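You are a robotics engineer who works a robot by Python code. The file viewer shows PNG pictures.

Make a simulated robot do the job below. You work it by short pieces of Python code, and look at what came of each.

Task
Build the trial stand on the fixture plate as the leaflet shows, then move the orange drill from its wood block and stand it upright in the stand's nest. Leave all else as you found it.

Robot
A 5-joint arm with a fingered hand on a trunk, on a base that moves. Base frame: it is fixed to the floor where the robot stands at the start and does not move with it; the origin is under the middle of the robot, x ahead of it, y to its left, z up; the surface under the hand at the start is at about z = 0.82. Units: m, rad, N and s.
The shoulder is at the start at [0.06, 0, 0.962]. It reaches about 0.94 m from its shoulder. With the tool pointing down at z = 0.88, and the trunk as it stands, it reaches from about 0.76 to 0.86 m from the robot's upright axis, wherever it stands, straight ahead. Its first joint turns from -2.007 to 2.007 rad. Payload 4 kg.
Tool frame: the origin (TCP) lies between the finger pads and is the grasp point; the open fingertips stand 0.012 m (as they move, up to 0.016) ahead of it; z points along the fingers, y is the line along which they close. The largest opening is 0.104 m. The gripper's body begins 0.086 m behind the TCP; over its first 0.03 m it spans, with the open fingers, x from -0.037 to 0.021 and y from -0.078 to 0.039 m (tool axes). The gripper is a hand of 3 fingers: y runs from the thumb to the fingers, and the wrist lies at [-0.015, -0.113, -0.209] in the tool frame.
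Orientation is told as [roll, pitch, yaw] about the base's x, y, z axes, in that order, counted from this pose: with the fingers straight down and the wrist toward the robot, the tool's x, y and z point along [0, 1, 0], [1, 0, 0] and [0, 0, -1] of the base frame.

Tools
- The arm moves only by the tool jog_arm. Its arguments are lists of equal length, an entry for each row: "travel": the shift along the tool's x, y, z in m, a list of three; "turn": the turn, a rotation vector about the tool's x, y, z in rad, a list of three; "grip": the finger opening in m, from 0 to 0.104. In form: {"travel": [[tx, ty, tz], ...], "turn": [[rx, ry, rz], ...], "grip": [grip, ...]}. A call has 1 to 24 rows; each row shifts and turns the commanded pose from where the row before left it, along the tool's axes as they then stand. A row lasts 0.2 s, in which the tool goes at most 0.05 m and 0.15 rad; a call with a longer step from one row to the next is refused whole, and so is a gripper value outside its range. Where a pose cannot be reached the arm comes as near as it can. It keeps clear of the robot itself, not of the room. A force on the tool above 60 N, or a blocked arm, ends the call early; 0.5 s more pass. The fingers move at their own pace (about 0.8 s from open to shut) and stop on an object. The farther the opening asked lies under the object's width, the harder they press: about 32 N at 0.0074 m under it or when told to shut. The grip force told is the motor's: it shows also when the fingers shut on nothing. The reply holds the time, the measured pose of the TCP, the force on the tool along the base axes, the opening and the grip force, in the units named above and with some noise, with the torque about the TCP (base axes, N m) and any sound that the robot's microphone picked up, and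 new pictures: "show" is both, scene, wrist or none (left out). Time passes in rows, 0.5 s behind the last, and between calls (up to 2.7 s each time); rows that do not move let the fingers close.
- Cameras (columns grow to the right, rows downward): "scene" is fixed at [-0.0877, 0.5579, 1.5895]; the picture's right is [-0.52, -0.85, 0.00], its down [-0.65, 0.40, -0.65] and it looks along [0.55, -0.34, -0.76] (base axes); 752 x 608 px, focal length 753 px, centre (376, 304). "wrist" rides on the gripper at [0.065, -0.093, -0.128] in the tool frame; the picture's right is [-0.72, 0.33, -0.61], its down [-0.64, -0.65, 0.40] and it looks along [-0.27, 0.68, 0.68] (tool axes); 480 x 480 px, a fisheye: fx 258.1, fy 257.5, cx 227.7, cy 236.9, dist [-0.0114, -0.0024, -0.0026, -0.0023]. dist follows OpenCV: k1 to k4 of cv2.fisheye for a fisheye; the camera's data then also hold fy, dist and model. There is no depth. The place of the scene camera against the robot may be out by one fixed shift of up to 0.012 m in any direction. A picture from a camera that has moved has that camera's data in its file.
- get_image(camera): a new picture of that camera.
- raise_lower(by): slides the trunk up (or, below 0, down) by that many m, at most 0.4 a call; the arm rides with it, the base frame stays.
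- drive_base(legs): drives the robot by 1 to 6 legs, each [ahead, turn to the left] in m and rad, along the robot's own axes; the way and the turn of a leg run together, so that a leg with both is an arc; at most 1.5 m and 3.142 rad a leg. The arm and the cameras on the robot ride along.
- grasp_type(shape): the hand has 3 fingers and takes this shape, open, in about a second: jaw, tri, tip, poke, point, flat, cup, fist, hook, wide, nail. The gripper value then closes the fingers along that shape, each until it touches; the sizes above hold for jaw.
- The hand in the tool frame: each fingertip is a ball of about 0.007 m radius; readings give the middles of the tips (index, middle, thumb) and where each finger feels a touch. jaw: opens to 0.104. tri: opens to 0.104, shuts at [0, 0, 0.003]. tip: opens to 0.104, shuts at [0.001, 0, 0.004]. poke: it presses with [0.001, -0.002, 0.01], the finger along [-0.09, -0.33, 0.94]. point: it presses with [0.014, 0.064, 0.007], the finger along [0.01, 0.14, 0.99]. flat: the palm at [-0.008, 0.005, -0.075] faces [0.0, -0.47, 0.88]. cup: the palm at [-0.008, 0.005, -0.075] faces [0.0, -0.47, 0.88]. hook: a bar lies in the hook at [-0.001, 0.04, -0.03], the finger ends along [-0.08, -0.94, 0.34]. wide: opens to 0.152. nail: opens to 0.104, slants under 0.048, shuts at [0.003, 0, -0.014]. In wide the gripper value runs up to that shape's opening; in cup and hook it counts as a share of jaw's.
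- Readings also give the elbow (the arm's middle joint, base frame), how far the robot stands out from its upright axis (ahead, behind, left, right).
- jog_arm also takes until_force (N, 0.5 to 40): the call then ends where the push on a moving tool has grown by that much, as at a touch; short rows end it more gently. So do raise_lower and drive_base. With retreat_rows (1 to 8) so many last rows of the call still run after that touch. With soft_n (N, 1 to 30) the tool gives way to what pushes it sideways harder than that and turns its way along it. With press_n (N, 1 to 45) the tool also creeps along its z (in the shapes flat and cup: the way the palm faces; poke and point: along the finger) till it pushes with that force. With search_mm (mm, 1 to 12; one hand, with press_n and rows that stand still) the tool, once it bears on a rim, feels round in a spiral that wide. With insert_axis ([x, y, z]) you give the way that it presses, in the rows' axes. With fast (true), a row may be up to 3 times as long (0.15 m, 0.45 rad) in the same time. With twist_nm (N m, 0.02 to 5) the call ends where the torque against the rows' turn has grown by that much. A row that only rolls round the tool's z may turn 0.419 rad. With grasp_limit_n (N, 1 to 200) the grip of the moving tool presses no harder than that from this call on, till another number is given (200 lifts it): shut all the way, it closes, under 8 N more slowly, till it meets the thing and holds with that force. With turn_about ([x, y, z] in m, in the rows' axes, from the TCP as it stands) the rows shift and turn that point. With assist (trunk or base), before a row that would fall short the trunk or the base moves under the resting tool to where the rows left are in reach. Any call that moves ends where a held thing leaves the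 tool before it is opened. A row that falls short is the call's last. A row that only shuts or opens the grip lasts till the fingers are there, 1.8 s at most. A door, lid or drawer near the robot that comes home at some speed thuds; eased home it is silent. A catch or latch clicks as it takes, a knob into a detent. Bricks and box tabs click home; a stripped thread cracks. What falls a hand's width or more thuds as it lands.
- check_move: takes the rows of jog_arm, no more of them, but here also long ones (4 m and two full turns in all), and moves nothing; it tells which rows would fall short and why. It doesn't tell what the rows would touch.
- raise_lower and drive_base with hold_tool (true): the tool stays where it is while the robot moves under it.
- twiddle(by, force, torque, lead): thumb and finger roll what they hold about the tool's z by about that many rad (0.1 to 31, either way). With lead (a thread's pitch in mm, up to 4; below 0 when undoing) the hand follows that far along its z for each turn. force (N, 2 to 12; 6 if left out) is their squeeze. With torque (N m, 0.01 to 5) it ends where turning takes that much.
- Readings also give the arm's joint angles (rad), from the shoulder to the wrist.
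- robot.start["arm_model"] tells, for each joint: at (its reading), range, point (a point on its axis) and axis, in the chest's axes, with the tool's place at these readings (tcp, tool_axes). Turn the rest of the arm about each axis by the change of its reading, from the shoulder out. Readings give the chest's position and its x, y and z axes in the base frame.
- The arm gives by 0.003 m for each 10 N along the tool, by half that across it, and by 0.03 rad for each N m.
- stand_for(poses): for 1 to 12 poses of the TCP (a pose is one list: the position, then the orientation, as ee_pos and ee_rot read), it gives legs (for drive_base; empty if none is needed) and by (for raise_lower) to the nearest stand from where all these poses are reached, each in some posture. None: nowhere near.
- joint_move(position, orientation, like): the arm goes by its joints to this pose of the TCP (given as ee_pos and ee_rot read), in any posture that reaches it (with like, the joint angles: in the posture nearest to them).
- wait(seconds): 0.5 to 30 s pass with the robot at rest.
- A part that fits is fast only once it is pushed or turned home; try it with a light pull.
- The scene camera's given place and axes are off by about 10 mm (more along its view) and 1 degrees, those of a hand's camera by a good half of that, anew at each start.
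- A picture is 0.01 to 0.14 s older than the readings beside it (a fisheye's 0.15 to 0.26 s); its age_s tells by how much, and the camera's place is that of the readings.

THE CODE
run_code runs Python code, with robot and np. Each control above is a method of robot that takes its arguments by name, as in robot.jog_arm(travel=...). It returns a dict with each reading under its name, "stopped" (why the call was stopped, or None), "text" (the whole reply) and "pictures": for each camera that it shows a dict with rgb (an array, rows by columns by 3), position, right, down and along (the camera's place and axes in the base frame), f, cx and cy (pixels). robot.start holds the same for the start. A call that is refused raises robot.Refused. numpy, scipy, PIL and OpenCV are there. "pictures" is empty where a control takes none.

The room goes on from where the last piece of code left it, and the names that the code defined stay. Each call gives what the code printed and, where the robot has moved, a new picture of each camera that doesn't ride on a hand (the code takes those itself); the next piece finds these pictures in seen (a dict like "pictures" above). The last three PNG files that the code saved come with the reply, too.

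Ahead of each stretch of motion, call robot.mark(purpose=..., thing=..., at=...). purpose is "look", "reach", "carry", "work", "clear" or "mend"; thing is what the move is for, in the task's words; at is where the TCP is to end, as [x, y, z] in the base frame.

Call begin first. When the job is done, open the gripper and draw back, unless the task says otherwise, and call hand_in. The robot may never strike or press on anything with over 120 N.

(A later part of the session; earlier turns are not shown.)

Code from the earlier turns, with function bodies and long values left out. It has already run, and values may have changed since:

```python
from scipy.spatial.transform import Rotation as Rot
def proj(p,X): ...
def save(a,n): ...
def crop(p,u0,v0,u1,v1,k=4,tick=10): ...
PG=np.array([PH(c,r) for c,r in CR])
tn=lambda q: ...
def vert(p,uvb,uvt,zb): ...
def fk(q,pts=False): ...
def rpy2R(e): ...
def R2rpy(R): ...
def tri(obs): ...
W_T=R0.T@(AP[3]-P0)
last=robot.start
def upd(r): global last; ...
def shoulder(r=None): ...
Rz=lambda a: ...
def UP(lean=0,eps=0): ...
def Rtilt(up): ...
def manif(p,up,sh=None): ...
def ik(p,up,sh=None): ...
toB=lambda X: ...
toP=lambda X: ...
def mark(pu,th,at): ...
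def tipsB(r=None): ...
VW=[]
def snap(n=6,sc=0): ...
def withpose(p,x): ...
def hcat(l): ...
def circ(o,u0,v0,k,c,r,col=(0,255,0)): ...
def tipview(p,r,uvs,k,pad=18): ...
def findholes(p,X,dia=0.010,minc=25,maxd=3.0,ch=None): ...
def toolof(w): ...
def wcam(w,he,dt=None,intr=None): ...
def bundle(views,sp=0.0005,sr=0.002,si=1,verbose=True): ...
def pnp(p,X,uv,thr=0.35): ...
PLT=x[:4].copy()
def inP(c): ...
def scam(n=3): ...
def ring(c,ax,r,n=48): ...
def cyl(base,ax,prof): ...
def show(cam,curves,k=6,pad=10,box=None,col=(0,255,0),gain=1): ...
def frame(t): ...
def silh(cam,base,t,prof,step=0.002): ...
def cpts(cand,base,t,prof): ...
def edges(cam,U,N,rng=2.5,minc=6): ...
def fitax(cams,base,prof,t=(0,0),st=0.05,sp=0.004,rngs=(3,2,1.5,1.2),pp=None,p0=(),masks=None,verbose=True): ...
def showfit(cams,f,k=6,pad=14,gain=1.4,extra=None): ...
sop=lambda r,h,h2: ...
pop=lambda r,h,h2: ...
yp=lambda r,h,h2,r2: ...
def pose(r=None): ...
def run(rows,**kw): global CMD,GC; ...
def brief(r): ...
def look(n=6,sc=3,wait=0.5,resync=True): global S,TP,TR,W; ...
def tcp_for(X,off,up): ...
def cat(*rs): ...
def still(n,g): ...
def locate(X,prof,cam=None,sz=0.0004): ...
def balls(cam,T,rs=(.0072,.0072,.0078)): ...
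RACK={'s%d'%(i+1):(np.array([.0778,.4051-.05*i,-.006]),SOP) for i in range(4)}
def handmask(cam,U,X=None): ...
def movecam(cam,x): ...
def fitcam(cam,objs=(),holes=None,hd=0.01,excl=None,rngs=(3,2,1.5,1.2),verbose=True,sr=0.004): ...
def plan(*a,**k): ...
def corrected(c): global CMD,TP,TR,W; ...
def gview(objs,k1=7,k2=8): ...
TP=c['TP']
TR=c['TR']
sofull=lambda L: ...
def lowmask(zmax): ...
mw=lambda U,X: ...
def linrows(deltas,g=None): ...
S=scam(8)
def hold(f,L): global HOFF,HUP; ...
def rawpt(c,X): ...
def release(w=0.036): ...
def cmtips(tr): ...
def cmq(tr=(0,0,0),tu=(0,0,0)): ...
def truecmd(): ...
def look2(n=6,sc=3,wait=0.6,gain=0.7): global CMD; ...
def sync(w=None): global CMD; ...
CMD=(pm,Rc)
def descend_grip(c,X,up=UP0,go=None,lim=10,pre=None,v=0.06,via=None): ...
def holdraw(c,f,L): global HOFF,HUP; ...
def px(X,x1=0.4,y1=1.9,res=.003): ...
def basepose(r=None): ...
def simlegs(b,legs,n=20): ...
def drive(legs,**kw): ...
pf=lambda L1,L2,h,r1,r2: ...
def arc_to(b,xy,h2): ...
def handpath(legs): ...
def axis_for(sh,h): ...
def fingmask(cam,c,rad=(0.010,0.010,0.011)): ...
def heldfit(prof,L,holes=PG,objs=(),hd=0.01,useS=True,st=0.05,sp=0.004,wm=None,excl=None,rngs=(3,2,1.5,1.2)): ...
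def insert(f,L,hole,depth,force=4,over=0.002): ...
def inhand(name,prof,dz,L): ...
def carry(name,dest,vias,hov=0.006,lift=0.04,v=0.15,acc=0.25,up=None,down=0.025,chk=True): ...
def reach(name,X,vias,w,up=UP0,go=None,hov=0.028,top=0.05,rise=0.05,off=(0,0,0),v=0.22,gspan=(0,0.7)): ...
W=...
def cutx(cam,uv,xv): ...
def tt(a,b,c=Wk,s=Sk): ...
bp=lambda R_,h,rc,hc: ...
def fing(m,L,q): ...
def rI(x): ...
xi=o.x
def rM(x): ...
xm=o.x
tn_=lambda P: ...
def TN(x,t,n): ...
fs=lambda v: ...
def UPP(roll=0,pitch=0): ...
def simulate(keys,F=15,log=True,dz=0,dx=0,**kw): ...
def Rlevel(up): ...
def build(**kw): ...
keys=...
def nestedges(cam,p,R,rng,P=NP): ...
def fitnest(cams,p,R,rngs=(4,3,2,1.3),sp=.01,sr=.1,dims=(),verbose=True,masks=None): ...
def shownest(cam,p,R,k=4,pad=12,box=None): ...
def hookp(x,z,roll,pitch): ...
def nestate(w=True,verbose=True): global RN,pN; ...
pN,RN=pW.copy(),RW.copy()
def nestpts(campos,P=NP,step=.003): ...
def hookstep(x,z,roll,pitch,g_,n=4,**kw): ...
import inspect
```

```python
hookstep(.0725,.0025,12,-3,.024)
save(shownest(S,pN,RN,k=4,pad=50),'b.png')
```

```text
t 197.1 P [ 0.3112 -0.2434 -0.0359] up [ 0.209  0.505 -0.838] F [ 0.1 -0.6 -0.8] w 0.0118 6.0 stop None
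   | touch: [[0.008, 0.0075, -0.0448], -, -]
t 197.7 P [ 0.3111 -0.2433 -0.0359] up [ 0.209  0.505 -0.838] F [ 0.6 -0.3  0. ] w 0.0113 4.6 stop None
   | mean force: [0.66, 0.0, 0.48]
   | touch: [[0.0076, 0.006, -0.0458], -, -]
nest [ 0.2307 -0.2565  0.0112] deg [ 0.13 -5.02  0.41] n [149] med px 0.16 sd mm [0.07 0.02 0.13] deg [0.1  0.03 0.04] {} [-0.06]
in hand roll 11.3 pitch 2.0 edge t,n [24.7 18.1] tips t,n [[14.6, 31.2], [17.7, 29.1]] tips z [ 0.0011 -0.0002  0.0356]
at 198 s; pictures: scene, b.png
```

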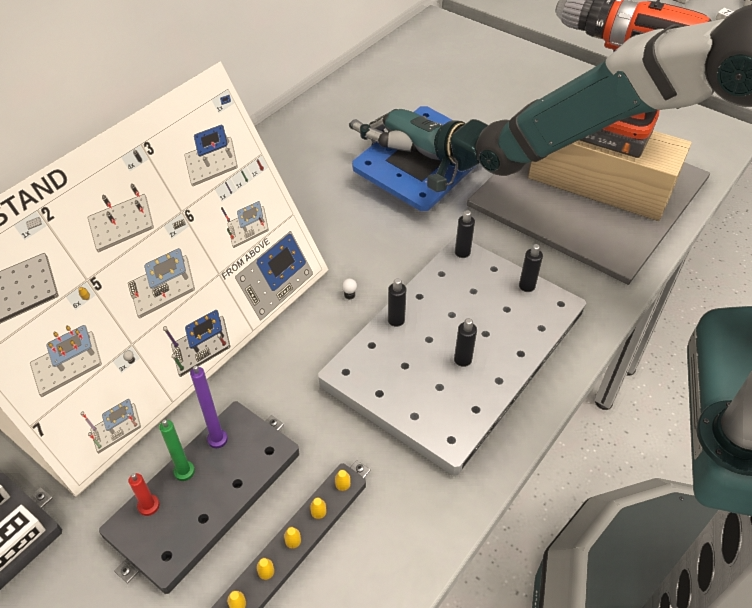

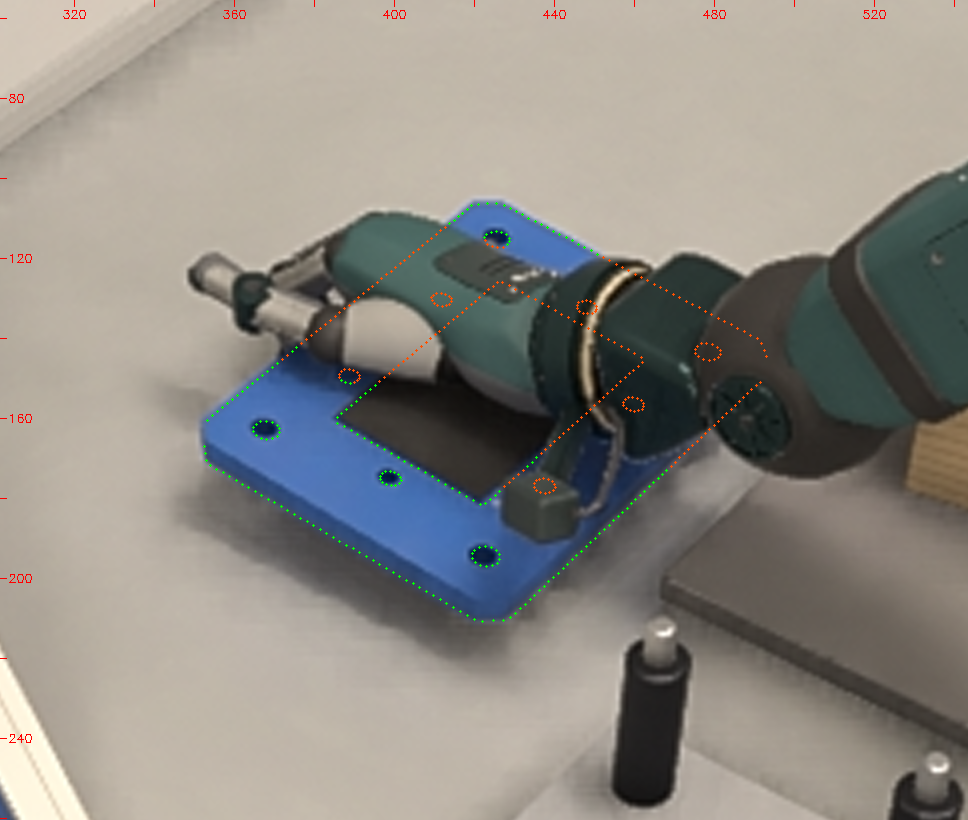

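```python
print(keys)
base=[(0,.085,.004,6,0,0,.104)]
K0=[list(k) for k in keys]
import time
t0=time.time();o=simulate(keys,F=15,mass=.33);print(time.time()-t0)
```

```text
[[0, 0.095, 0.002, -0.0045, 3, 0, 0.055], [1, 0.0725, 0.002, -0.0045, 3, 0, 0.055], [2, 0.073, 0.002, 0.001, 9, -1, 0.05], [3, 0.0735, 0.002, 0.001, 12, -2, 0.04], [4, 0.074, 0.002, 0.001, 13, -3, 0.03], [5, 0.074, 0.002, 0.002, 12, -3, 0.024], [6, 0.074, 0.002, 0.006, 11, -3, 0.0], [7, 0.074, 0.002, 0.04, 11, 0, 0], [9, 0.074, 0.002, 0.04, 11, 0, 0]]
t1.0 nest [0. 0. 4.] [0. 0. 0.] g [0.055 0.055] roll 3.0 pitch 0.0 edge [32. 21.] {'block': 3.2}
t2.0 nest [-0.  0.  7.] [ 0.  -2.8  0. ] g [0.05 0.05] roll 8.3 pitch 1.9 edge [33. 20.] {'block': 1.9, 'idist': 1.4}
t3.0 nest [-1.  0.  8.] [-0.  -4.5  0.3] g [0.04 0.04] roll 11.2 pitch 2.6 edge [32. 17.] {'block': 1.8, 'idist': 1.4}
t4.0 nest [-3. -0.  8.] [-0.  -5.3  0.6] g [0.03 0.03] roll 12.1 pitch 2.4 edge [30. 16.] {'block': 2.0, 'pad': 2.5, 'idist': 3.7}
t5.0 nest [-4. -1.  9.] [ 0.9 -5.7  1.2] g [0.024 0.024] roll 10.1 pitch 2.6 edge [28. 15.] {'block': 1.8, 'pad': 2.8, 'thp': 0.6, 'idist': 4.8}
t6.0 nest [-9. -1. 12.] [ 0.2 -7.4  2.2] g [0.006 0.   ] roll 9.7 pitch 4.0 edge [24. 14.] {'pad': 9.8, 'thp': 8.8, 'idist': 13.7, 'mdist': 8.6}
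t7.0 nest [-9. -1. 48.] [ 0.8 -4.3  2.1] g [0.005 0.   ] roll 9.6 pitch 3.7 edge [24. 14.] {'pad': 9.6, 'thenar': 0.4, 'thp': 9.3, 'idist': 14.5, 'mdist': 8.5}
t9.0 nest [-9. -1. 50.] [ 0.7 -4.8  2. ] g [0.005 0.   ] roll 9.6 pitch 4.4 edge [23. 14.] {'pad': 9.5, 'thp': 9.6, 'idist': 14.6, 'mdist': 8.2}
0.7601454257965088
at 198 s; pictures: none, as the robot has not moved
```

```python
for w in VW[-9:]:
    r=w['raw']['r'];f=np.array(r['fingertips']);print(r['time_s'],r['shape'] if 'shape' in r else '',r['gripper_width'],r['grip_force'],f.tolist(),(tn_(f[:,1:])*1e3).round(1).tolist())
save(hcat([crop(VW[-5],180,130,420,380,4,20),crop(VW[-1],180,130,420,380,4,20)]),'a.png')
```

```text
179.6 hook 0.0 30.0 [[0.0081, 0.0018, -0.0605], [-0.0104, 0.0021, -0.059], [0.0411, 0.0519, -0.043]] [[4.0, 14.3], [5.0, 15.5], [56.5, 6.2]]
184.6 hook 0.0211 0.0 [[0.0078, 0.0116, -0.0313], [-0.0097, 0.0129, -0.027], [0.0486, 0.0482, -0.0415]] [[26.4, 35.5], [29.5, 38.7], [53.9, 9.3]]
187.5 hook 0.0211 0.1 [[0.0078, 0.0116, -0.0313], [-0.0097, 0.0129, -0.027], [0.0486, 0.0482, -0.0415]] [[26.4, 35.5], [29.5, 38.7], [53.9, 9.3]]
189.5 hook 0.0211 0.1 [[0.0078, 0.0116, -0.0313], [-0.0097, 0.0129, -0.027], [0.0486, 0.0482, -0.0415]] [[26.4, 35.5], [29.5, 38.7], [53.9, 9.3]]
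192.0 hook 0.019 0.0 [[0.0067, 0.0101, -0.0341], [-0.0095, 0.0125, -0.0298], [0.0486, 0.0482, -0.0415]] [[23.7, 33.7], [27.9, 36.4], [53.9, 9.3]]
192.0 hook 0.019 0.0 [[0.0067, 0.0101, -0.0341], [-0.0095, 0.0125, -0.0298], [0.0486, 0.0482, -0.0415]] [[23.7, 33.7], [27.9, 36.4], [53.9, 9.3]]
193.9 hook 0.0167 3.3 [[0.0074, 0.0076, -0.0361], [-0.0101, 0.0095, -0.0328], [0.0433, 0.0516, -0.0433]] [[20.6, 33.1], [23.8, 35.1], [56.0, 6.1]]
195.8 hook 0.0129 3.4 [[0.0081, 0.0044, -0.038], [-0.0105, 0.0072, -0.0385], [0.0411, 0.052, -0.0428]] [[16.9, 33.0], [19.1, 31.2], [56.6, 6.3]]
197.7 hook 0.0113 4.6 [[0.0067, 0.0032, -0.0406], [-0.0102, 0.0069, -0.041], [0.0391, 0.0526, -0.0439]] [[14.6, 31.2], [17.7, 29.1], [56.6, 5.1]]
at 198 s; pictures: a.png
```

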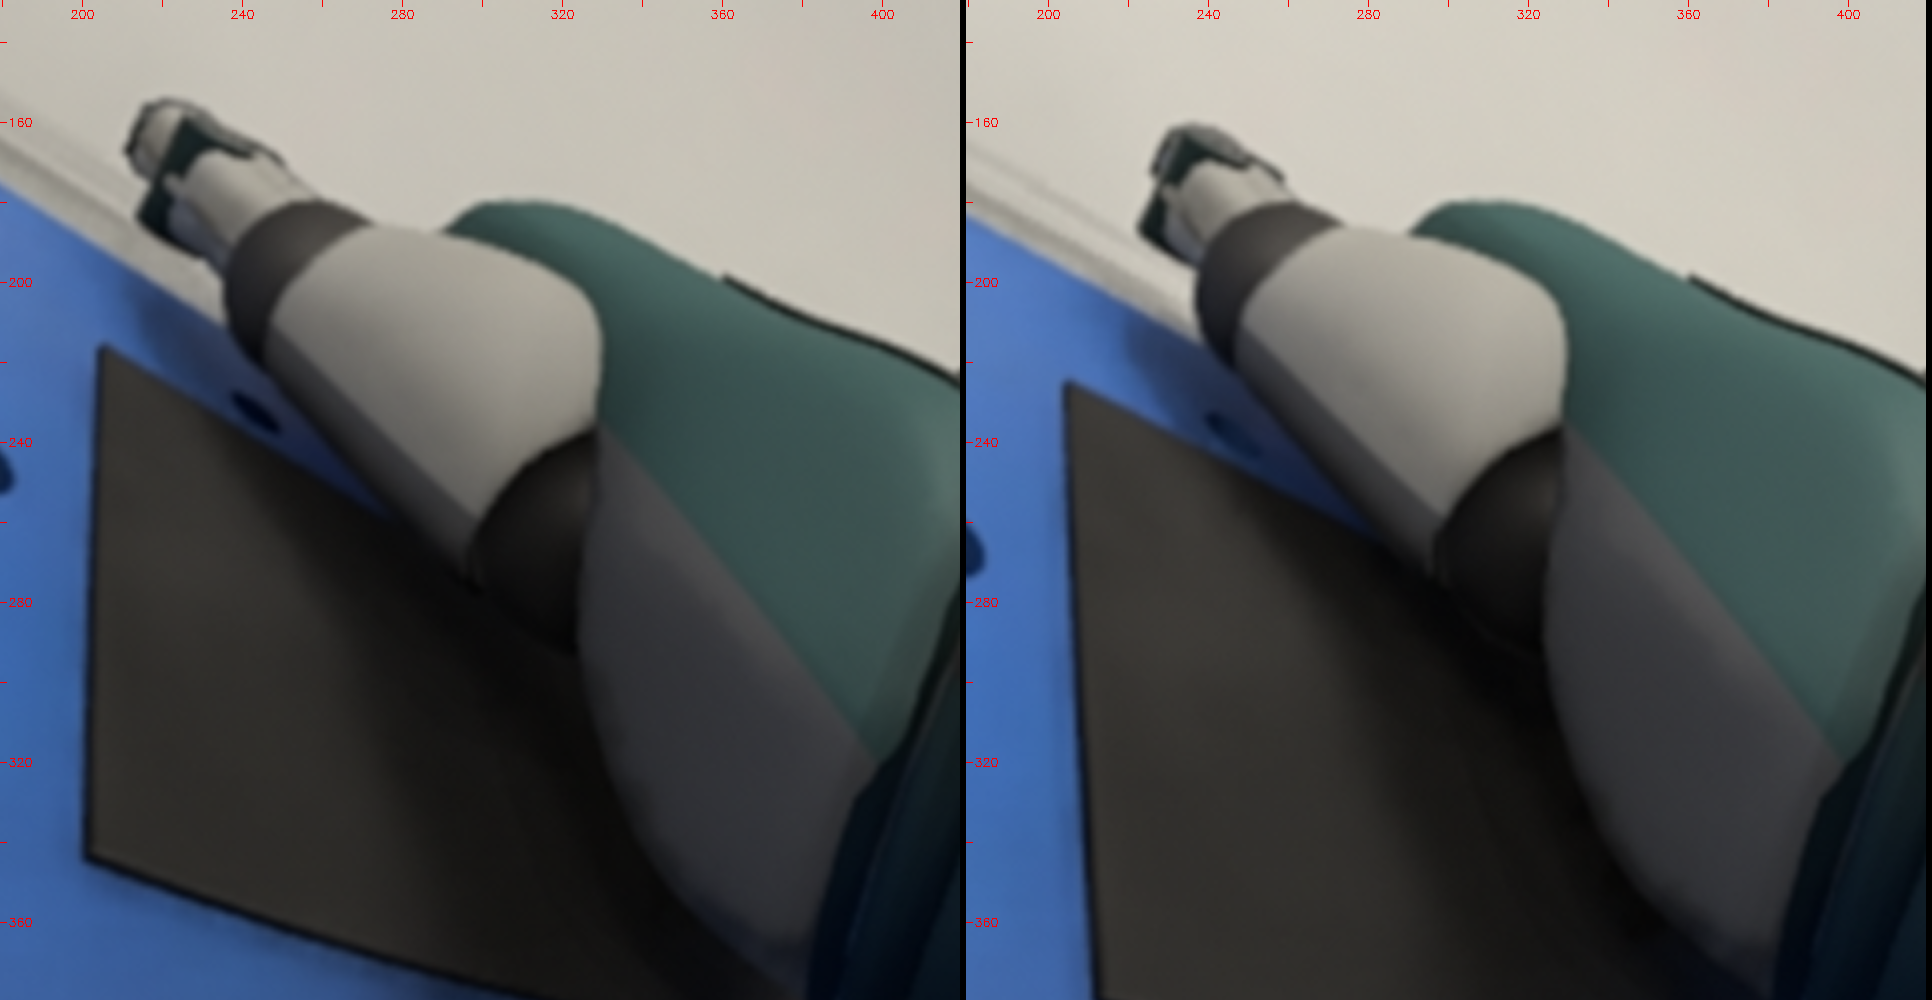

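```python
for w in VW[-14:]:
    r=w['raw']['r'];print(r['time_s'],r.get('mean_force',[k for k in r['text'].split('\n') if 'mean' in k]),(np.array(r['ft_torque'])@Rz(PLT[3])).round(3),r['grip_force'],w['TP'])
print(last.keys())
print(xi,xm)
```

```text
166.3 ['mean force: [-0.35, -0.12, -0.91]'] [-0.007 -0.019 -0.02 ] 9.3 [-0.0262  0.025   0.0755]
172.5 ['mean force: [-0.02, 0.53, -0.02]'] [ 0.015 -0.016  0.   ] 0.0 [ 0.0008 -0.0201  0.1693]
174.7 ['mean force: [0.34, -0.12, -0.42]'] [-0.002  0.022  0.01 ] 0.0 [ 0.0008 -0.0201  0.1693]
176.2 ['mean force: [0.21, -0.21, -0.38]'] [ 0.001  0.032 -0.02 ] 0.0 [ 0.0008 -0.0201  0.1693]
177.9 ['mean force: [0.17, 0.1, 0.2]'] [0.013 0.006 0.01 ] 0.0 [ 0.0008 -0.0201  0.1693]
179.6 ['mean force: [-0.06, -0.11, 0.04]'] [-0.034  0.023 -0.01 ] 30.0 [ 0.0008 -0.0201  0.1693]
184.6 ['mean force: [0.03, -0.1, 0.39]'] [ 0.009 -0.003  0.   ] 0.0 [ 0.3356 -0.2477  0.0223]
187.5 ['mean force: [-0.05, 0.25, -0.15]'] [ 0.009 -0.003 -0.02 ] 0.1 [ 0.3317 -0.2451 -0.0444]
189.5 ['mean force: [0.07, -0.13, -0.04]'] [ 0.019 -0.007  0.   ] 0.1 [ 0.3095 -0.2467 -0.0435]
192.0 ['mean force: [-0.09, -0.32, -1.29]'] [ 0.027 -0.042  0.01 ] 0.0 [ 0.3093 -0.2441 -0.0381]
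192.0 ['mean force: [-0.09, -0.32, -1.29]'] [ 0.027 -0.042  0.01 ] 0.0 [ 0.3093 -0.2441 -0.0381]
193.9 ['mean force: [0.07, 0.15, 0.21]'] [-0.028  0.01   0.03 ] 3.3 [ 0.3132 -0.241  -0.0368]
195.8 ['mean force: [0.29, 0.39, -0.1]'] [ 0.002 -0.022 -0.01 ] 3.4 [ 0.314  -0.2414 -0.0367]
197.7 ['mean force: [0.66, 0.0, 0.48]'] [0.016 0.015 0.   ] 4.6 [ 0.3111 -0.2433 -0.0359]
dict_keys(['stopped', 'text', 'time_s', 'ee_pos', 'ee_rot', 'wrist_force', 'mean force', 'ft_torque', 'gripper_width', 'grip_force', 'shape', 'fingertips', 'touch', 'joint angles', 'elbow', 'trunk travel left (down, up)', 'robot x, y, heading', 'stands out', 'chest position', 'chest axes', 'pictures'])
[ 0.0337 -0.0741  0.0429  0.0265  0.013   0.8508  1.3537  0.6742  1.6283  2.0028  0.7346  0.584   0.536   0.3628  1.47    0.2447  0.6086] [ 0.0388 -0.0742  1.1083  0.8754  1.3522  0.6862  1.626   1.9828  0.7037]
at 198 s; pictures: none, as the robot has not moved
```

```python
hookstep(.0725,.006,10,-3,0.0,n=5)
print(last['fingertips'],last['touch'])
save(shownest(S,pN,RN,k=4,pad=50),'b.png');save(shownest(W,pN,RN,k=2,box=(0,0,480,480)),'a.png')
```

```text
t 199.2 P [ 0.3117 -0.2427 -0.033 ] up [ 0.17   0.508 -0.844] F [-1.   0.1  0.2] w 0.0056 13.7 stop None
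   | touch: [[0.0069, 0.0039, -0.0516], [-0.0092, 0.0059, -0.0526], -]
t 199.8 P [ 0.3109 -0.2417 -0.0325] up [ 0.172  0.509 -0.843] F [ 0.7 -0.4 -1.4] w 0.0032 22.3 stop None
   | mean force: [0.08, -0.18, -1.4]
   | touch: [[0.0076, 0.002, -0.0534], [-0.0091, 0.006, -0.0546], [0.0331, 0.0135, -0.0575]]
nest [ 0.2268 -0.2545  0.0138] deg [  0.29 -10.48   0.47] n [152] med px 0.14 sd mm [0.05 0.02 0.06] deg [0.06 0.04 0.04] {} [0.07]
in hand roll 8.3 pitch 7.3 edge t,n [20.7 12.3] tips t,n [[8.8, 24.8], [11.3, 22.8]] tips z [0.0106 0.0099 0.0366]
[[0.0072, 0.0011, -0.049], [-0.0097, 0.0043, -0.0496], [0.0408, 0.0523, -0.042]] [[0.0076, 0.002, -0.0534], [-0.0091, 0.006, -0.0546], [0.0331, 0.0135, -0.0575]]
at 200 s; pictures: scene, b.png, a.png
```

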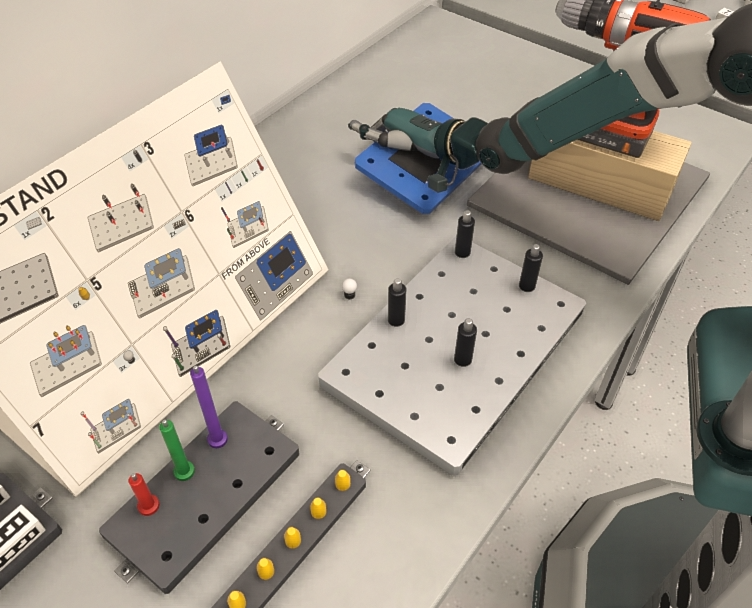

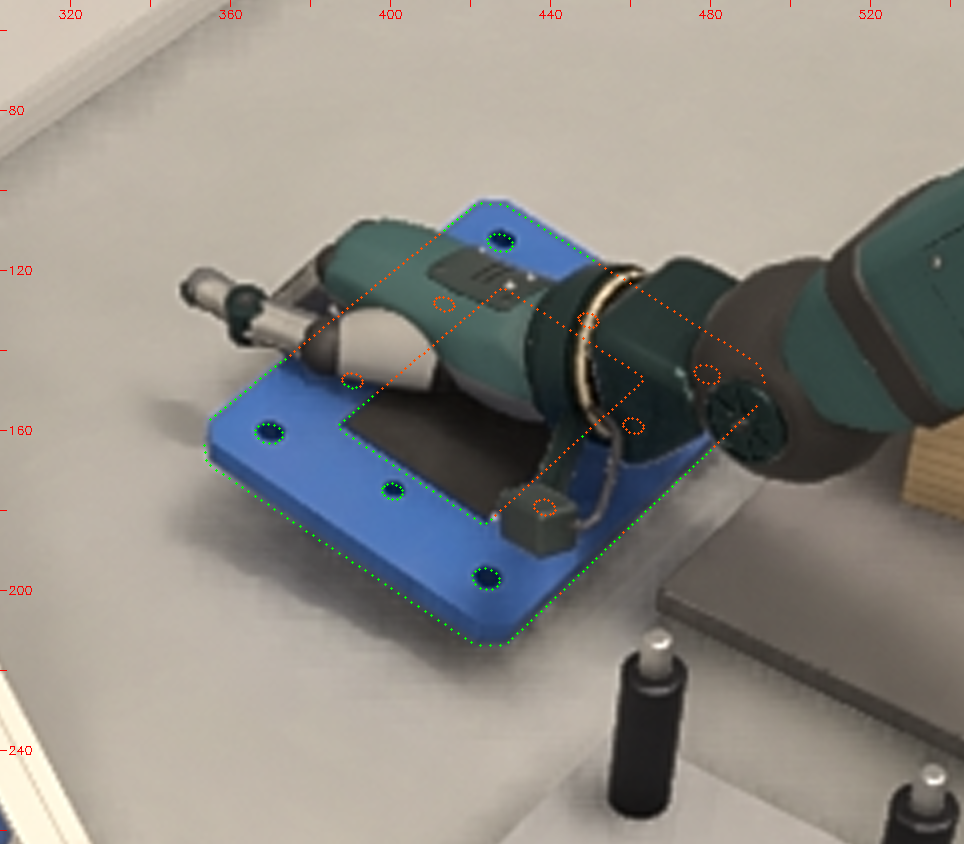

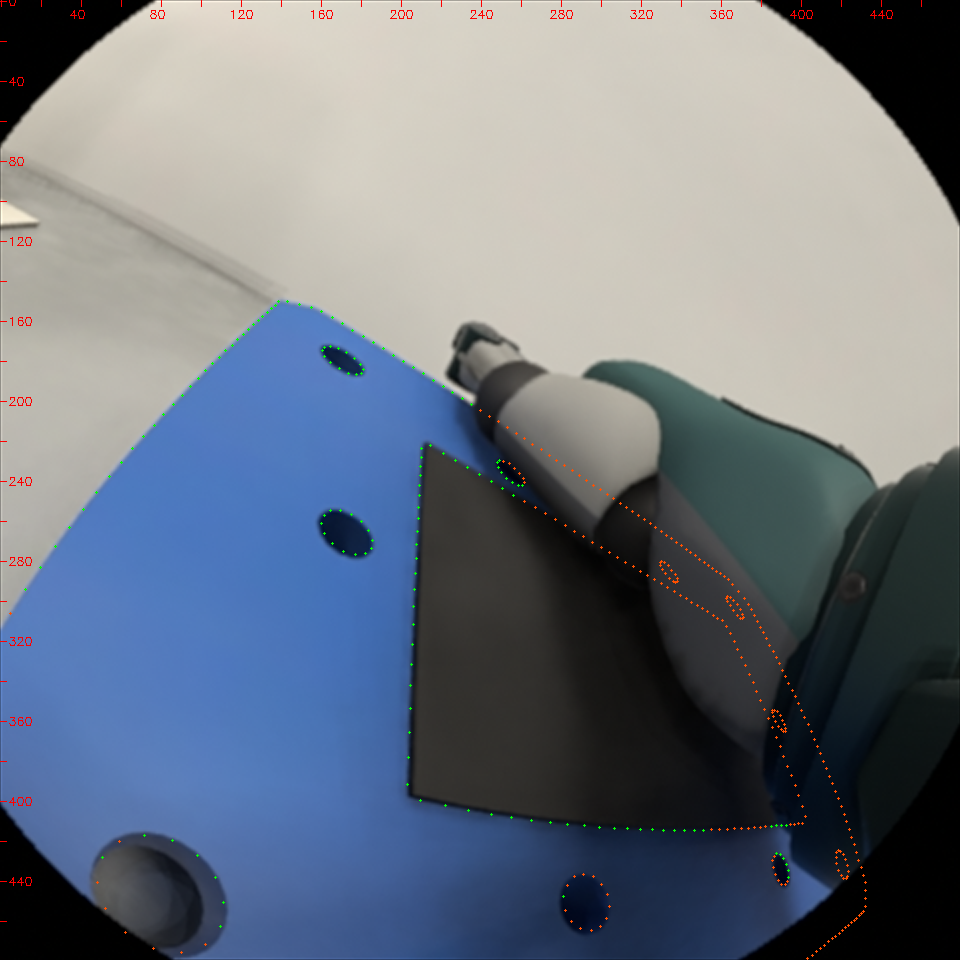

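```python
mark('carry','blue nest',toB([0.025+0.085,-0.05,0.03]))
hookstep(.0725,.012,9,1,0.0,n=4)
print(last['fingertips'],last['touch'])
save(shownest(S,pN,RN,k=4,pad=50),'b.png');save(shownest(W,pN,RN,k=2,box=(0,0,480,480)),'a.png')
```

```text
t 201.2 P [ 0.3106 -0.2425 -0.0269] up [ 0.156  0.456 -0.876] F [ 0.   0.1 -4. ] w 0.0 29.8 stop None
   | touch: [[0.0101, -0.0033, -0.0605], [-0.0067, -0.0031, -0.0655], [0.0245, 0.0012, -0.064]]
t 201.8 P [ 0.3105 -0.2427 -0.027 ] up [ 0.156  0.456 -0.876] F [-0.4  0.7 -2.8] w 0.0 30.0 stop None
   | mean force: [-0.02, -0.32, -2.94]
   | touch: [[0.0103, -0.0047, -0.0616], [-0.0057, -0.0036, -0.0676], [0.0246, 0.0022, -0.0641]]
nest [ 0.2236 -0.2472  0.0288] deg [-11.78 -10.68  -5.39] n [143] med px 0.15 sd mm [0.07 0.04 0.12] deg [0.09 0.05 0.05] {} [-0.09]
in hand roll 20.5 pitch 11.0 edge t,n [14.   3.3] tips t,n [[1.6, 20.5], [3.2, 14.7]] tips z [0.0218 0.0249 0.0406]
[[0.007, -0.0032, -0.0561], [-0.0101, 0.0009, -0.0605], [0.0487, 0.0501, -0.0424]] [[0.0103, -0.0047, -0.0616], [-0.0057, -0.0036, -0.0676], [0.0246, 0.0022, -0.0641]]
at 202 s; pictures: scene, b.png, a.png
```

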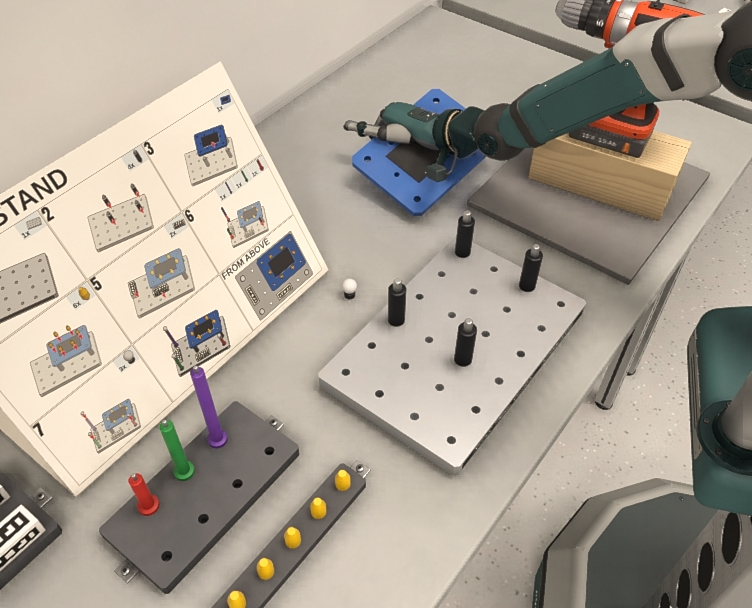

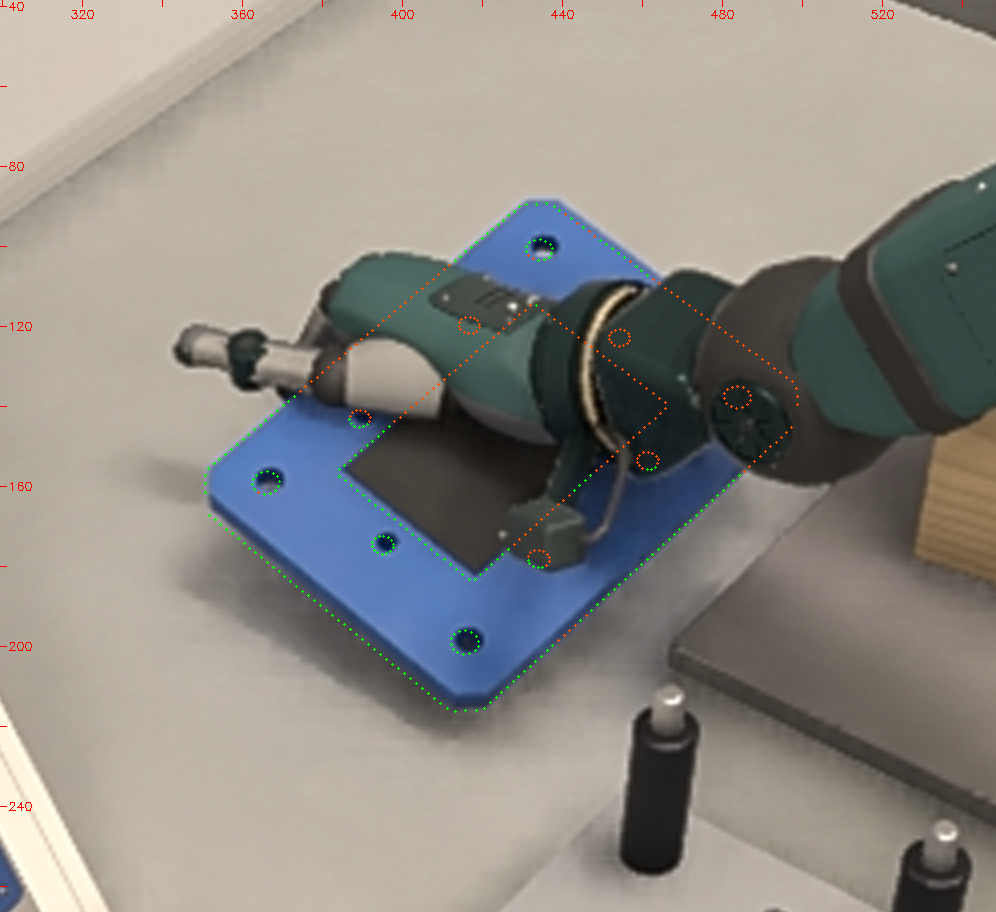

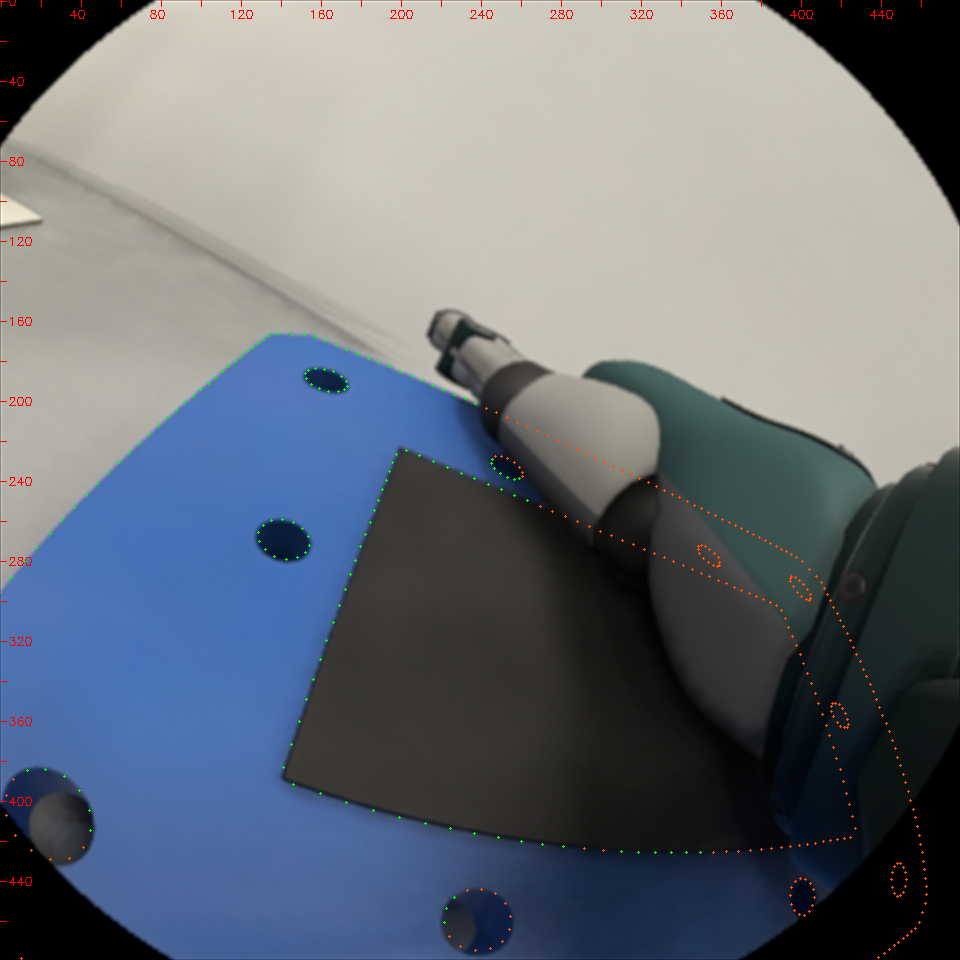

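```python
upd(robot.wait(seconds=1.5));brief(last);nestate()
print(last['fingertips'],last['touch'])
p2,R2,_=fitnest([W,S],pN,RN,rngs=(4,3,2,1.3))
p3,R3,_=fitnest([S],pN,RN,rngs=(4,3,2,1.3))
print(TR.T@(pN-TP),Rot.from_matrix(TR.T@RN).as_euler('xyz',degrees=True))
```

```text
t 203.3 P [ 0.3105 -0.2427 -0.027 ] up [ 0.156  0.456 -0.876] F [ 0.3 -0.6 -3.3] w 0.0 29.8 stop None
   | mean force: [-0.02, 0.12, -3.13]
   | touch: [[0.0104, -0.0051, -0.0611], [-0.0061, -0.0037, -0.0674], [0.025, 0.0024, -0.0639]]
nest [ 0.2236 -0.2474  0.0287] deg [-11.57 -10.7   -5.36] n [144] med px 0.17 sd mm [0.08 0.05 0.15] deg [0.1  0.06 0.05] {} [-0.11]
in hand roll 20.3 pitch 11.1 edge t,n [14.   3.4] tips t,n [[1.6, 20.5], [3.2, 14.7]] tips z [0.0218 0.0249 0.0406]
[[0.007, -0.0032, -0.0561], [-0.0101, 0.0009, -0.0605], [0.0487, 0.0501, -0.0424]] [[0.0104, -0.0051, -0.0611], [-0.0061, -0.0037, -0.0674], [0.025, 0.0024, -0.0639]]
nest [ 0.2234 -0.2473  0.0292] deg [-11.76 -10.52  -5.42] n [143, 239] med px 0.25 sd mm [0.07 0.04 0.11] deg [0.08 0.06 0.05] {} [-0.17  0.07]
nest [ 0.2237 -0.2504  0.0285] deg [-12.09 -10.82  -5.59] n [247] med px 0.07 sd mm [0.67 0.98 0.96] deg [0.11 0.16 0.07] {} [0.07]
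[-0.0046 -0.0499 -0.0903] [160.3422 -16.9705  87.8332]
at 203 s; pictures: scene
```

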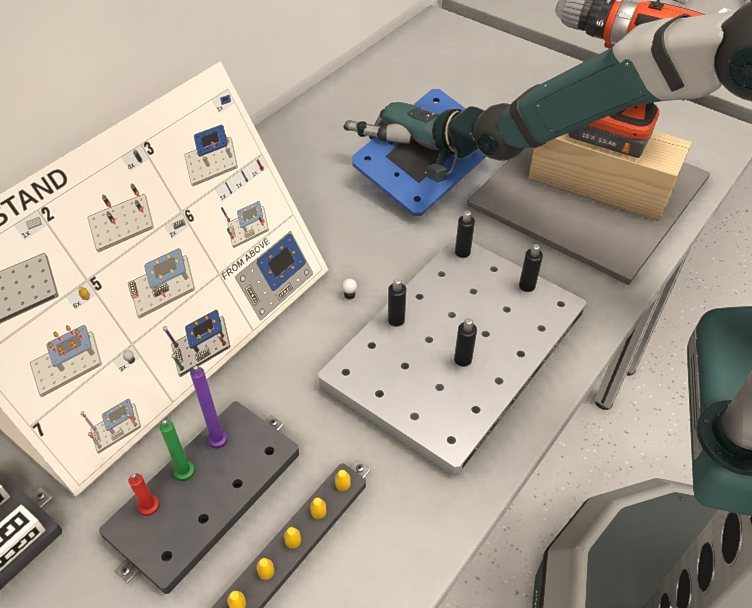

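```python
offN=TR.T@(pN-TP);RNT=TR.T@RN;upN=RNT[:,2];print(offN,upN)
def nestyaw(X,sh):
    Xb=toB(X);p=Xb.copy()
    for i in range(5):R=manif(p,upN,sh);p=Xb-R@offN
    Rn=Rz(PLT[3]).T@R@RNT;return np.degrees(np.arctan2(Rn[1,0],Rn[0,0])),p,R
b=basepose();s0=shoulder();hd=np.array([np.cos(b[2]+PLT[3]),np.sin(b[2]+PLT[3]),0])
print(nestyaw(pN+[0,0,.1],s0)[0])
for d in(-.2,-.25,-.28,-.3,-.32):
    y,p,R=nestyaw([.025,-.05,.07],s0+d*hd);print(d,toP(s0+d*hd),round(y,2),toP(p),toP(p+R@W_T))
```

```text
[-0.0046 -0.0499 -0.0903] [ 0.3466  0.262  -0.9007]
-14.251394707975516
-0.2 [-0.516  -0.0618  0.1173] -13.0 [ 0.1033 -0.0407  0.0033] [-0.0773 -0.067   0.1567]
-0.25 [-0.5368 -0.0163  0.1173] -17.6 [ 0.1038 -0.047   0.0033] [-0.0784 -0.0588  0.1567]
-0.28 [-0.5494  0.0109  0.1173] -20.18 [ 0.1039 -0.0505  0.0033] [-0.0786 -0.0541  0.1567]
-0.3 [-0.5577  0.0291  0.1173] -21.83 [ 0.1038 -0.0528  0.0033] [-0.0787 -0.0511  0.1567]
-0.32 [-0.5661  0.0473  0.1173] -23.41 [ 0.1037 -0.055   0.0033] [-0.0787 -0.0483  0.1567]
at 203 s; pictures: none, as the robot has not moved
```

```python
from scipy.optimize import brentq
d0=brentq(lambda d:nestyaw([.025,-.05,.07],s0+d*hd)[0],-.2,.1);dv=(toP(s0+d0*hd)-toP(s0));print(d0,dv,toP(s0+d0*hd))
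u0=CMD[1].T@[0,0,1];um=u0+(upN-u0)*.7;um/=np.linalg.norm(um)
X1=np.array([pN[0],pN[1]+.005,.105]);X2=np.array([.025,-.05,.125])-dv
w1=tcp_for(X1,offN,um);w2=tcp_for(X2,offN,upN);print(toP(w1),toP(w2),ik(w1,um),ik(w2,upN))
rows=plan([w1,w2],0.0,[um,upN],v=.11,acc=.2,blend=.04);print(len(rows['grip']))
print(robot.check_move(**{k:v[:24] for k,v in rows.items()})['text'])
```

```text
-0.07493928454610554 [-0.0313  0.0681  0.    ] [-0.4637 -0.1754  0.1173]
[ 0.3043 -0.235   0.0409] [ 0.1305 -0.0914  0.0583] {'D': np.float64(0.556), 'upper': np.float64(45.6), 'ok': True} {'D': np.float64(0.413), 'upper': np.float64(68.6), 'ok': True}
15
every row is in reach
fingertips at the last pose, as now bent (base frame): [[0.5, 0.117, 0.954], [0.508, 0.101, 0.953], [0.54, 0.17, 0.97]]
at 203 s; pictures: scene
```

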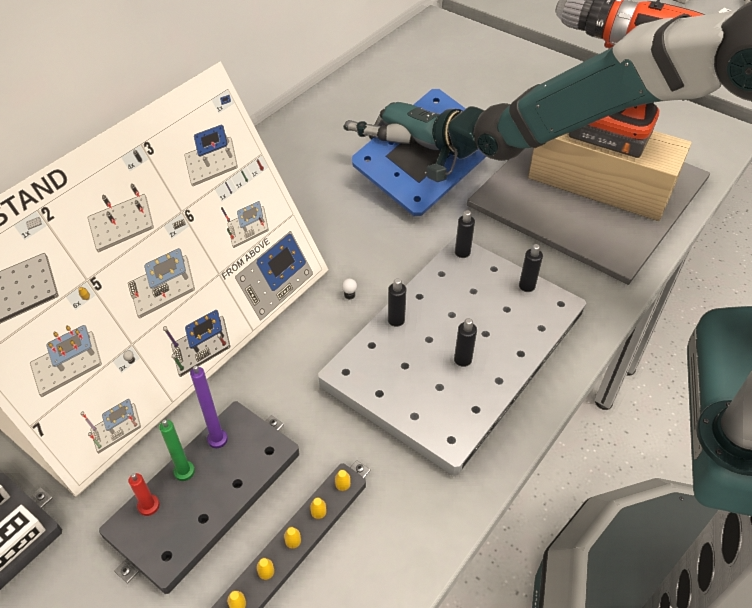

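```python
mark('carry','blue nest',nestyaw([.025,-.05,.07],s0+d0*hd)[1])
run(rows)
def nlook(fc=True,hol=None):
    global pN,RN,offN,RNT,upN,CW
    look2(5,3,wait=.6)
    pN,RN,_=fitnest([W],TP+TR@offN,TR@RNT,rngs=(8,6,4,3,2,1.3))
    o=TR.T@(pN-TP);Rr=TR.T@RN;print('in-hand shift mm',((o-offN)*1e3).round(1),'deg',np.degrees(Rot.from_matrix(Rr@RNT.T).as_rotvec()).round(2),last['grip_force'],last['mean force'],last['touch'])
    offN,RNT,upN=o,Rr,Rr[:,2]
nlook()
save(shownest(S,pN,RN,k=4,pad=50),'b.png');save(shownest(W,pN,RN,k=2,box=(0,0,480,480)),'a.png')
```

```text
t 206.8 P [ 0.1307 -0.0929  0.0583] up [ 0.344  0.266 -0.901] F [-0.1  0.9 -3.6] w 0.0 30.2 stop None
   | touch: [[0.0099, -0.0049, -0.0604], [-0.0059, -0.0033, -0.0672], [0.0246, -0.0002, -0.0632]]
servo resid (tool) mm [ 0.4  1.9 -1. ] rad [-0.002 -0.     0.003]
nest [ 0.0567 -0.1185  0.1262] deg [0.26 0.17 0.13] n [140] med px 0.17 sd mm [0.06 0.02 0.13] deg [0.1  0.05 0.04] {} [-0.12]
in-hand shift mm [ 0.2 -0.  -0.6] deg [ 0.32  0.27 -0.14] 29.5 [0.26, 0.32, -3.18] [[0.0094, -0.0051, -0.0614], [-0.0064, -0.0029, -0.0667], [0.0257, 0.0007, -0.0652]]
at 207 s; pictures: scene, b.png, a.png
```

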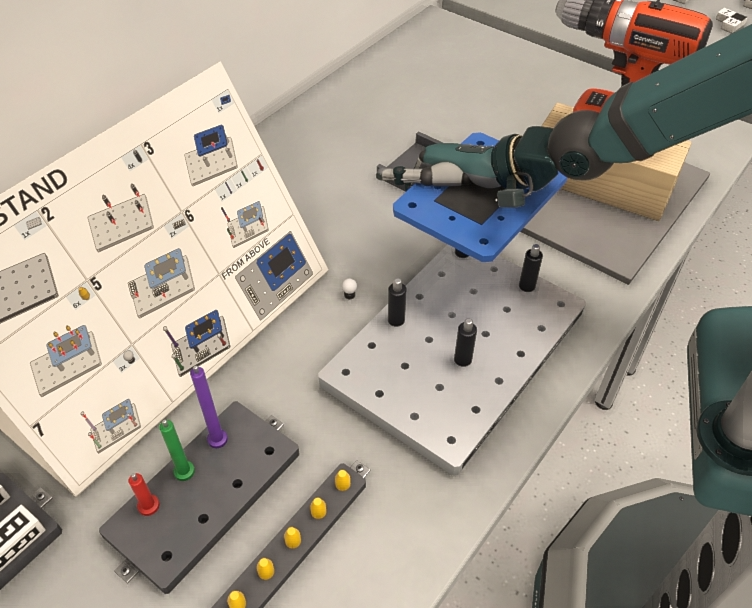

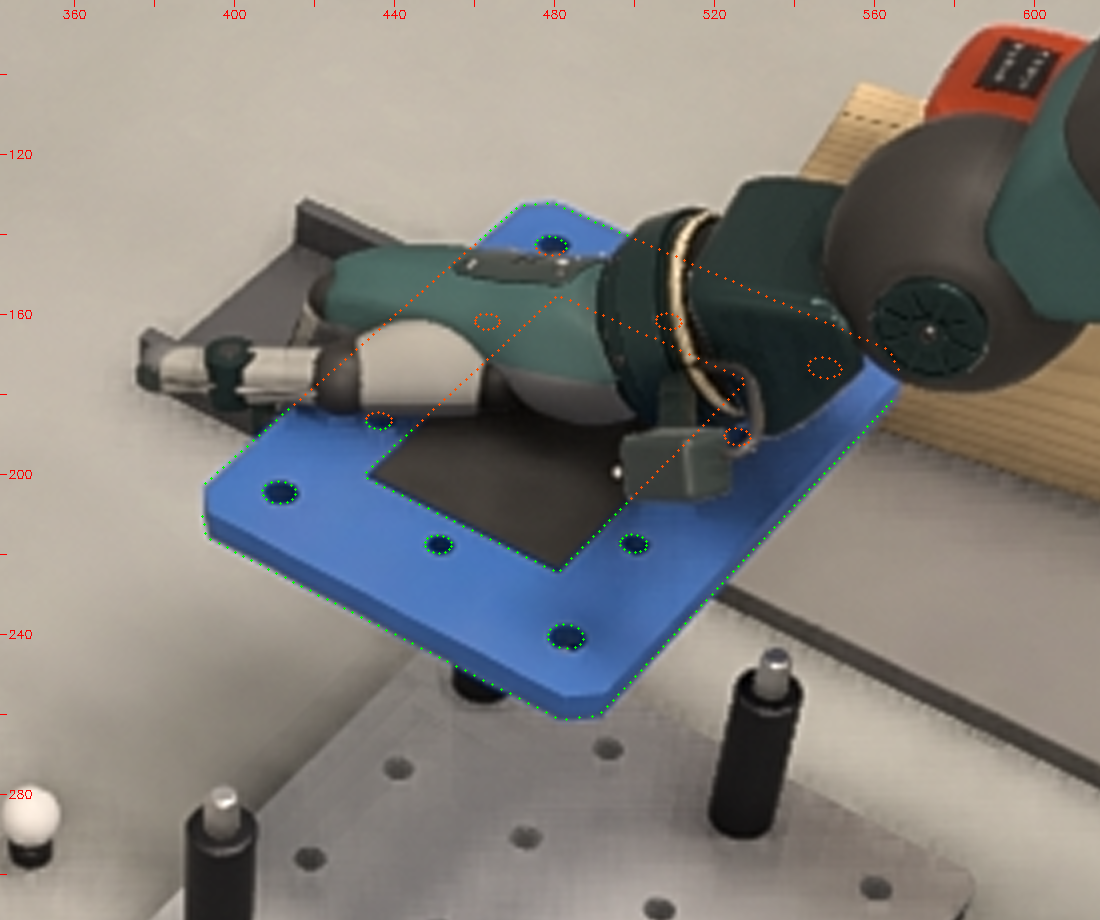

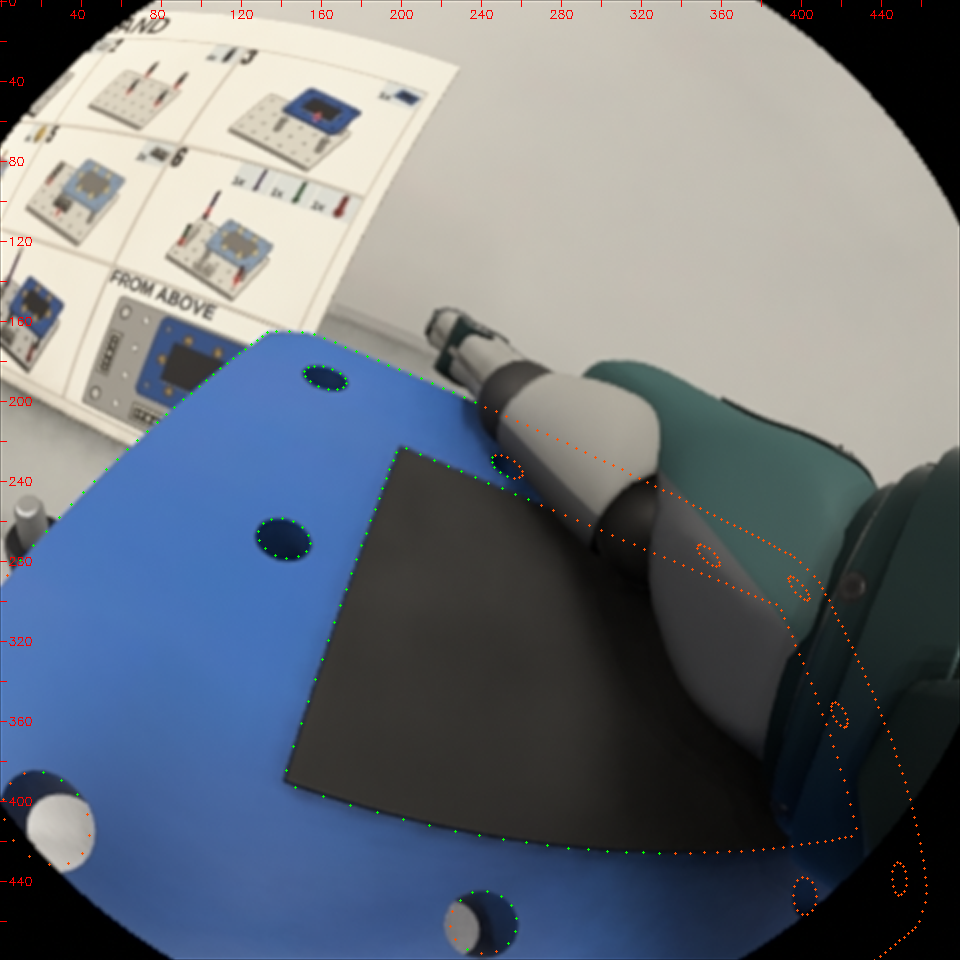

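```python
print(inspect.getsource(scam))
pS,RS,_=fitnest([S],pN,RN,rngs=(4,3,2,1.3))
pS2,RS2,_=fitnest([S],pN,RN,rngs=(4,3,2,1.3),sp=.0015,sr=.004)
# check the scene calibration on the plate's holes
U=proj(S,PG);HX,HU=findholes(S,PG,.01,maxd=3,minc=15,ch=2);print(len(HX),(proj(S,HX)-HU).mean(0),(proj(S,HX)-HU).std(0))
print([k for k in RACK], )
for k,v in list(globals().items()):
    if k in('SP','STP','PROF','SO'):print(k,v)
```

```text
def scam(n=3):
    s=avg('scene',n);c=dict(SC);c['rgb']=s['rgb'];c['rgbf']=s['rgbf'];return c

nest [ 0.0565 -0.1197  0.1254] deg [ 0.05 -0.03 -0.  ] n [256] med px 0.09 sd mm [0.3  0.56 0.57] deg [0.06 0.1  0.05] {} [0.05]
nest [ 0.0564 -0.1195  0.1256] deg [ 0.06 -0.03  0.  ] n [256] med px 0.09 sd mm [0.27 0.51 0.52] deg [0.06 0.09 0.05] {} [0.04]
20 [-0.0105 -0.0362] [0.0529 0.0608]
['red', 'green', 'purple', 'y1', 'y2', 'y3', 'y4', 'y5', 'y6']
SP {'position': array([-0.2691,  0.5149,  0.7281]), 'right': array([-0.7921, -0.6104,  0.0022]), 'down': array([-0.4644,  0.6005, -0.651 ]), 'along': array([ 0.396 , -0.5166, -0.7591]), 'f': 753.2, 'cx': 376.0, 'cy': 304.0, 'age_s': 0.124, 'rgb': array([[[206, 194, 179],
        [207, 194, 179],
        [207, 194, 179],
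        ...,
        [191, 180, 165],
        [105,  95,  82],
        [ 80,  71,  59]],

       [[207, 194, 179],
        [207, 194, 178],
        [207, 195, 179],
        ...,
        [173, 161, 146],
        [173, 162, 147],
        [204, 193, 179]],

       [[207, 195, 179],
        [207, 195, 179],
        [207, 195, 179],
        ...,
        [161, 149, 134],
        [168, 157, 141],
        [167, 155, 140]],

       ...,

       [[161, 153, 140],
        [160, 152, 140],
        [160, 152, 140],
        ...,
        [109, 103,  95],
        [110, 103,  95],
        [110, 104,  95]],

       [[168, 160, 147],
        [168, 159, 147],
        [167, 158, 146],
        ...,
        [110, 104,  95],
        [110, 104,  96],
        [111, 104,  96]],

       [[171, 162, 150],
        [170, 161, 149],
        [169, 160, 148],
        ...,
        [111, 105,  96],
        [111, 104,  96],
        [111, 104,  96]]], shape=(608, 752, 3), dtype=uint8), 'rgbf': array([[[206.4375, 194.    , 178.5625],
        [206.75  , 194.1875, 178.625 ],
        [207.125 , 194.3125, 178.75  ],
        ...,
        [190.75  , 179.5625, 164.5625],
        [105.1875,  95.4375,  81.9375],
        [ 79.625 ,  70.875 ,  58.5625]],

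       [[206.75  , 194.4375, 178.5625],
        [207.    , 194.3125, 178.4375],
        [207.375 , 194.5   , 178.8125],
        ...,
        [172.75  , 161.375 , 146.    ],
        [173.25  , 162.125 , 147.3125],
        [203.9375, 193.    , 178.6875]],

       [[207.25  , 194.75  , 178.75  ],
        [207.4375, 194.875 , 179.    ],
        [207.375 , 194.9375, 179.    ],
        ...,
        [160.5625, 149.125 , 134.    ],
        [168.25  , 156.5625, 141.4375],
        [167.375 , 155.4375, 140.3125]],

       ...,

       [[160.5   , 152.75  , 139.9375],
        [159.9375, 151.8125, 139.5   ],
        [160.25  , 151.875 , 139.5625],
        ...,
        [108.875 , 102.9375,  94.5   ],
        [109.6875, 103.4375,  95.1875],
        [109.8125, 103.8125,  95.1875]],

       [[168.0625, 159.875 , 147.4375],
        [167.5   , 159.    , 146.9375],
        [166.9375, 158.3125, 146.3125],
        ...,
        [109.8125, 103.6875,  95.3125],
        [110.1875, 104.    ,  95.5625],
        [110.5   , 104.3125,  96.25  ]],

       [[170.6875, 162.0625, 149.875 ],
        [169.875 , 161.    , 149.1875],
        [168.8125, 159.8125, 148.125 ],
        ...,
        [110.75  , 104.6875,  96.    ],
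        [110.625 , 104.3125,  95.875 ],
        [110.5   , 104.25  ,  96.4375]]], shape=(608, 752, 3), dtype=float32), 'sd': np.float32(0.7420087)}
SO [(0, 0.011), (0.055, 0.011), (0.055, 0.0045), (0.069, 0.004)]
at 207 s; pictures: none, as the robot has not moved
```

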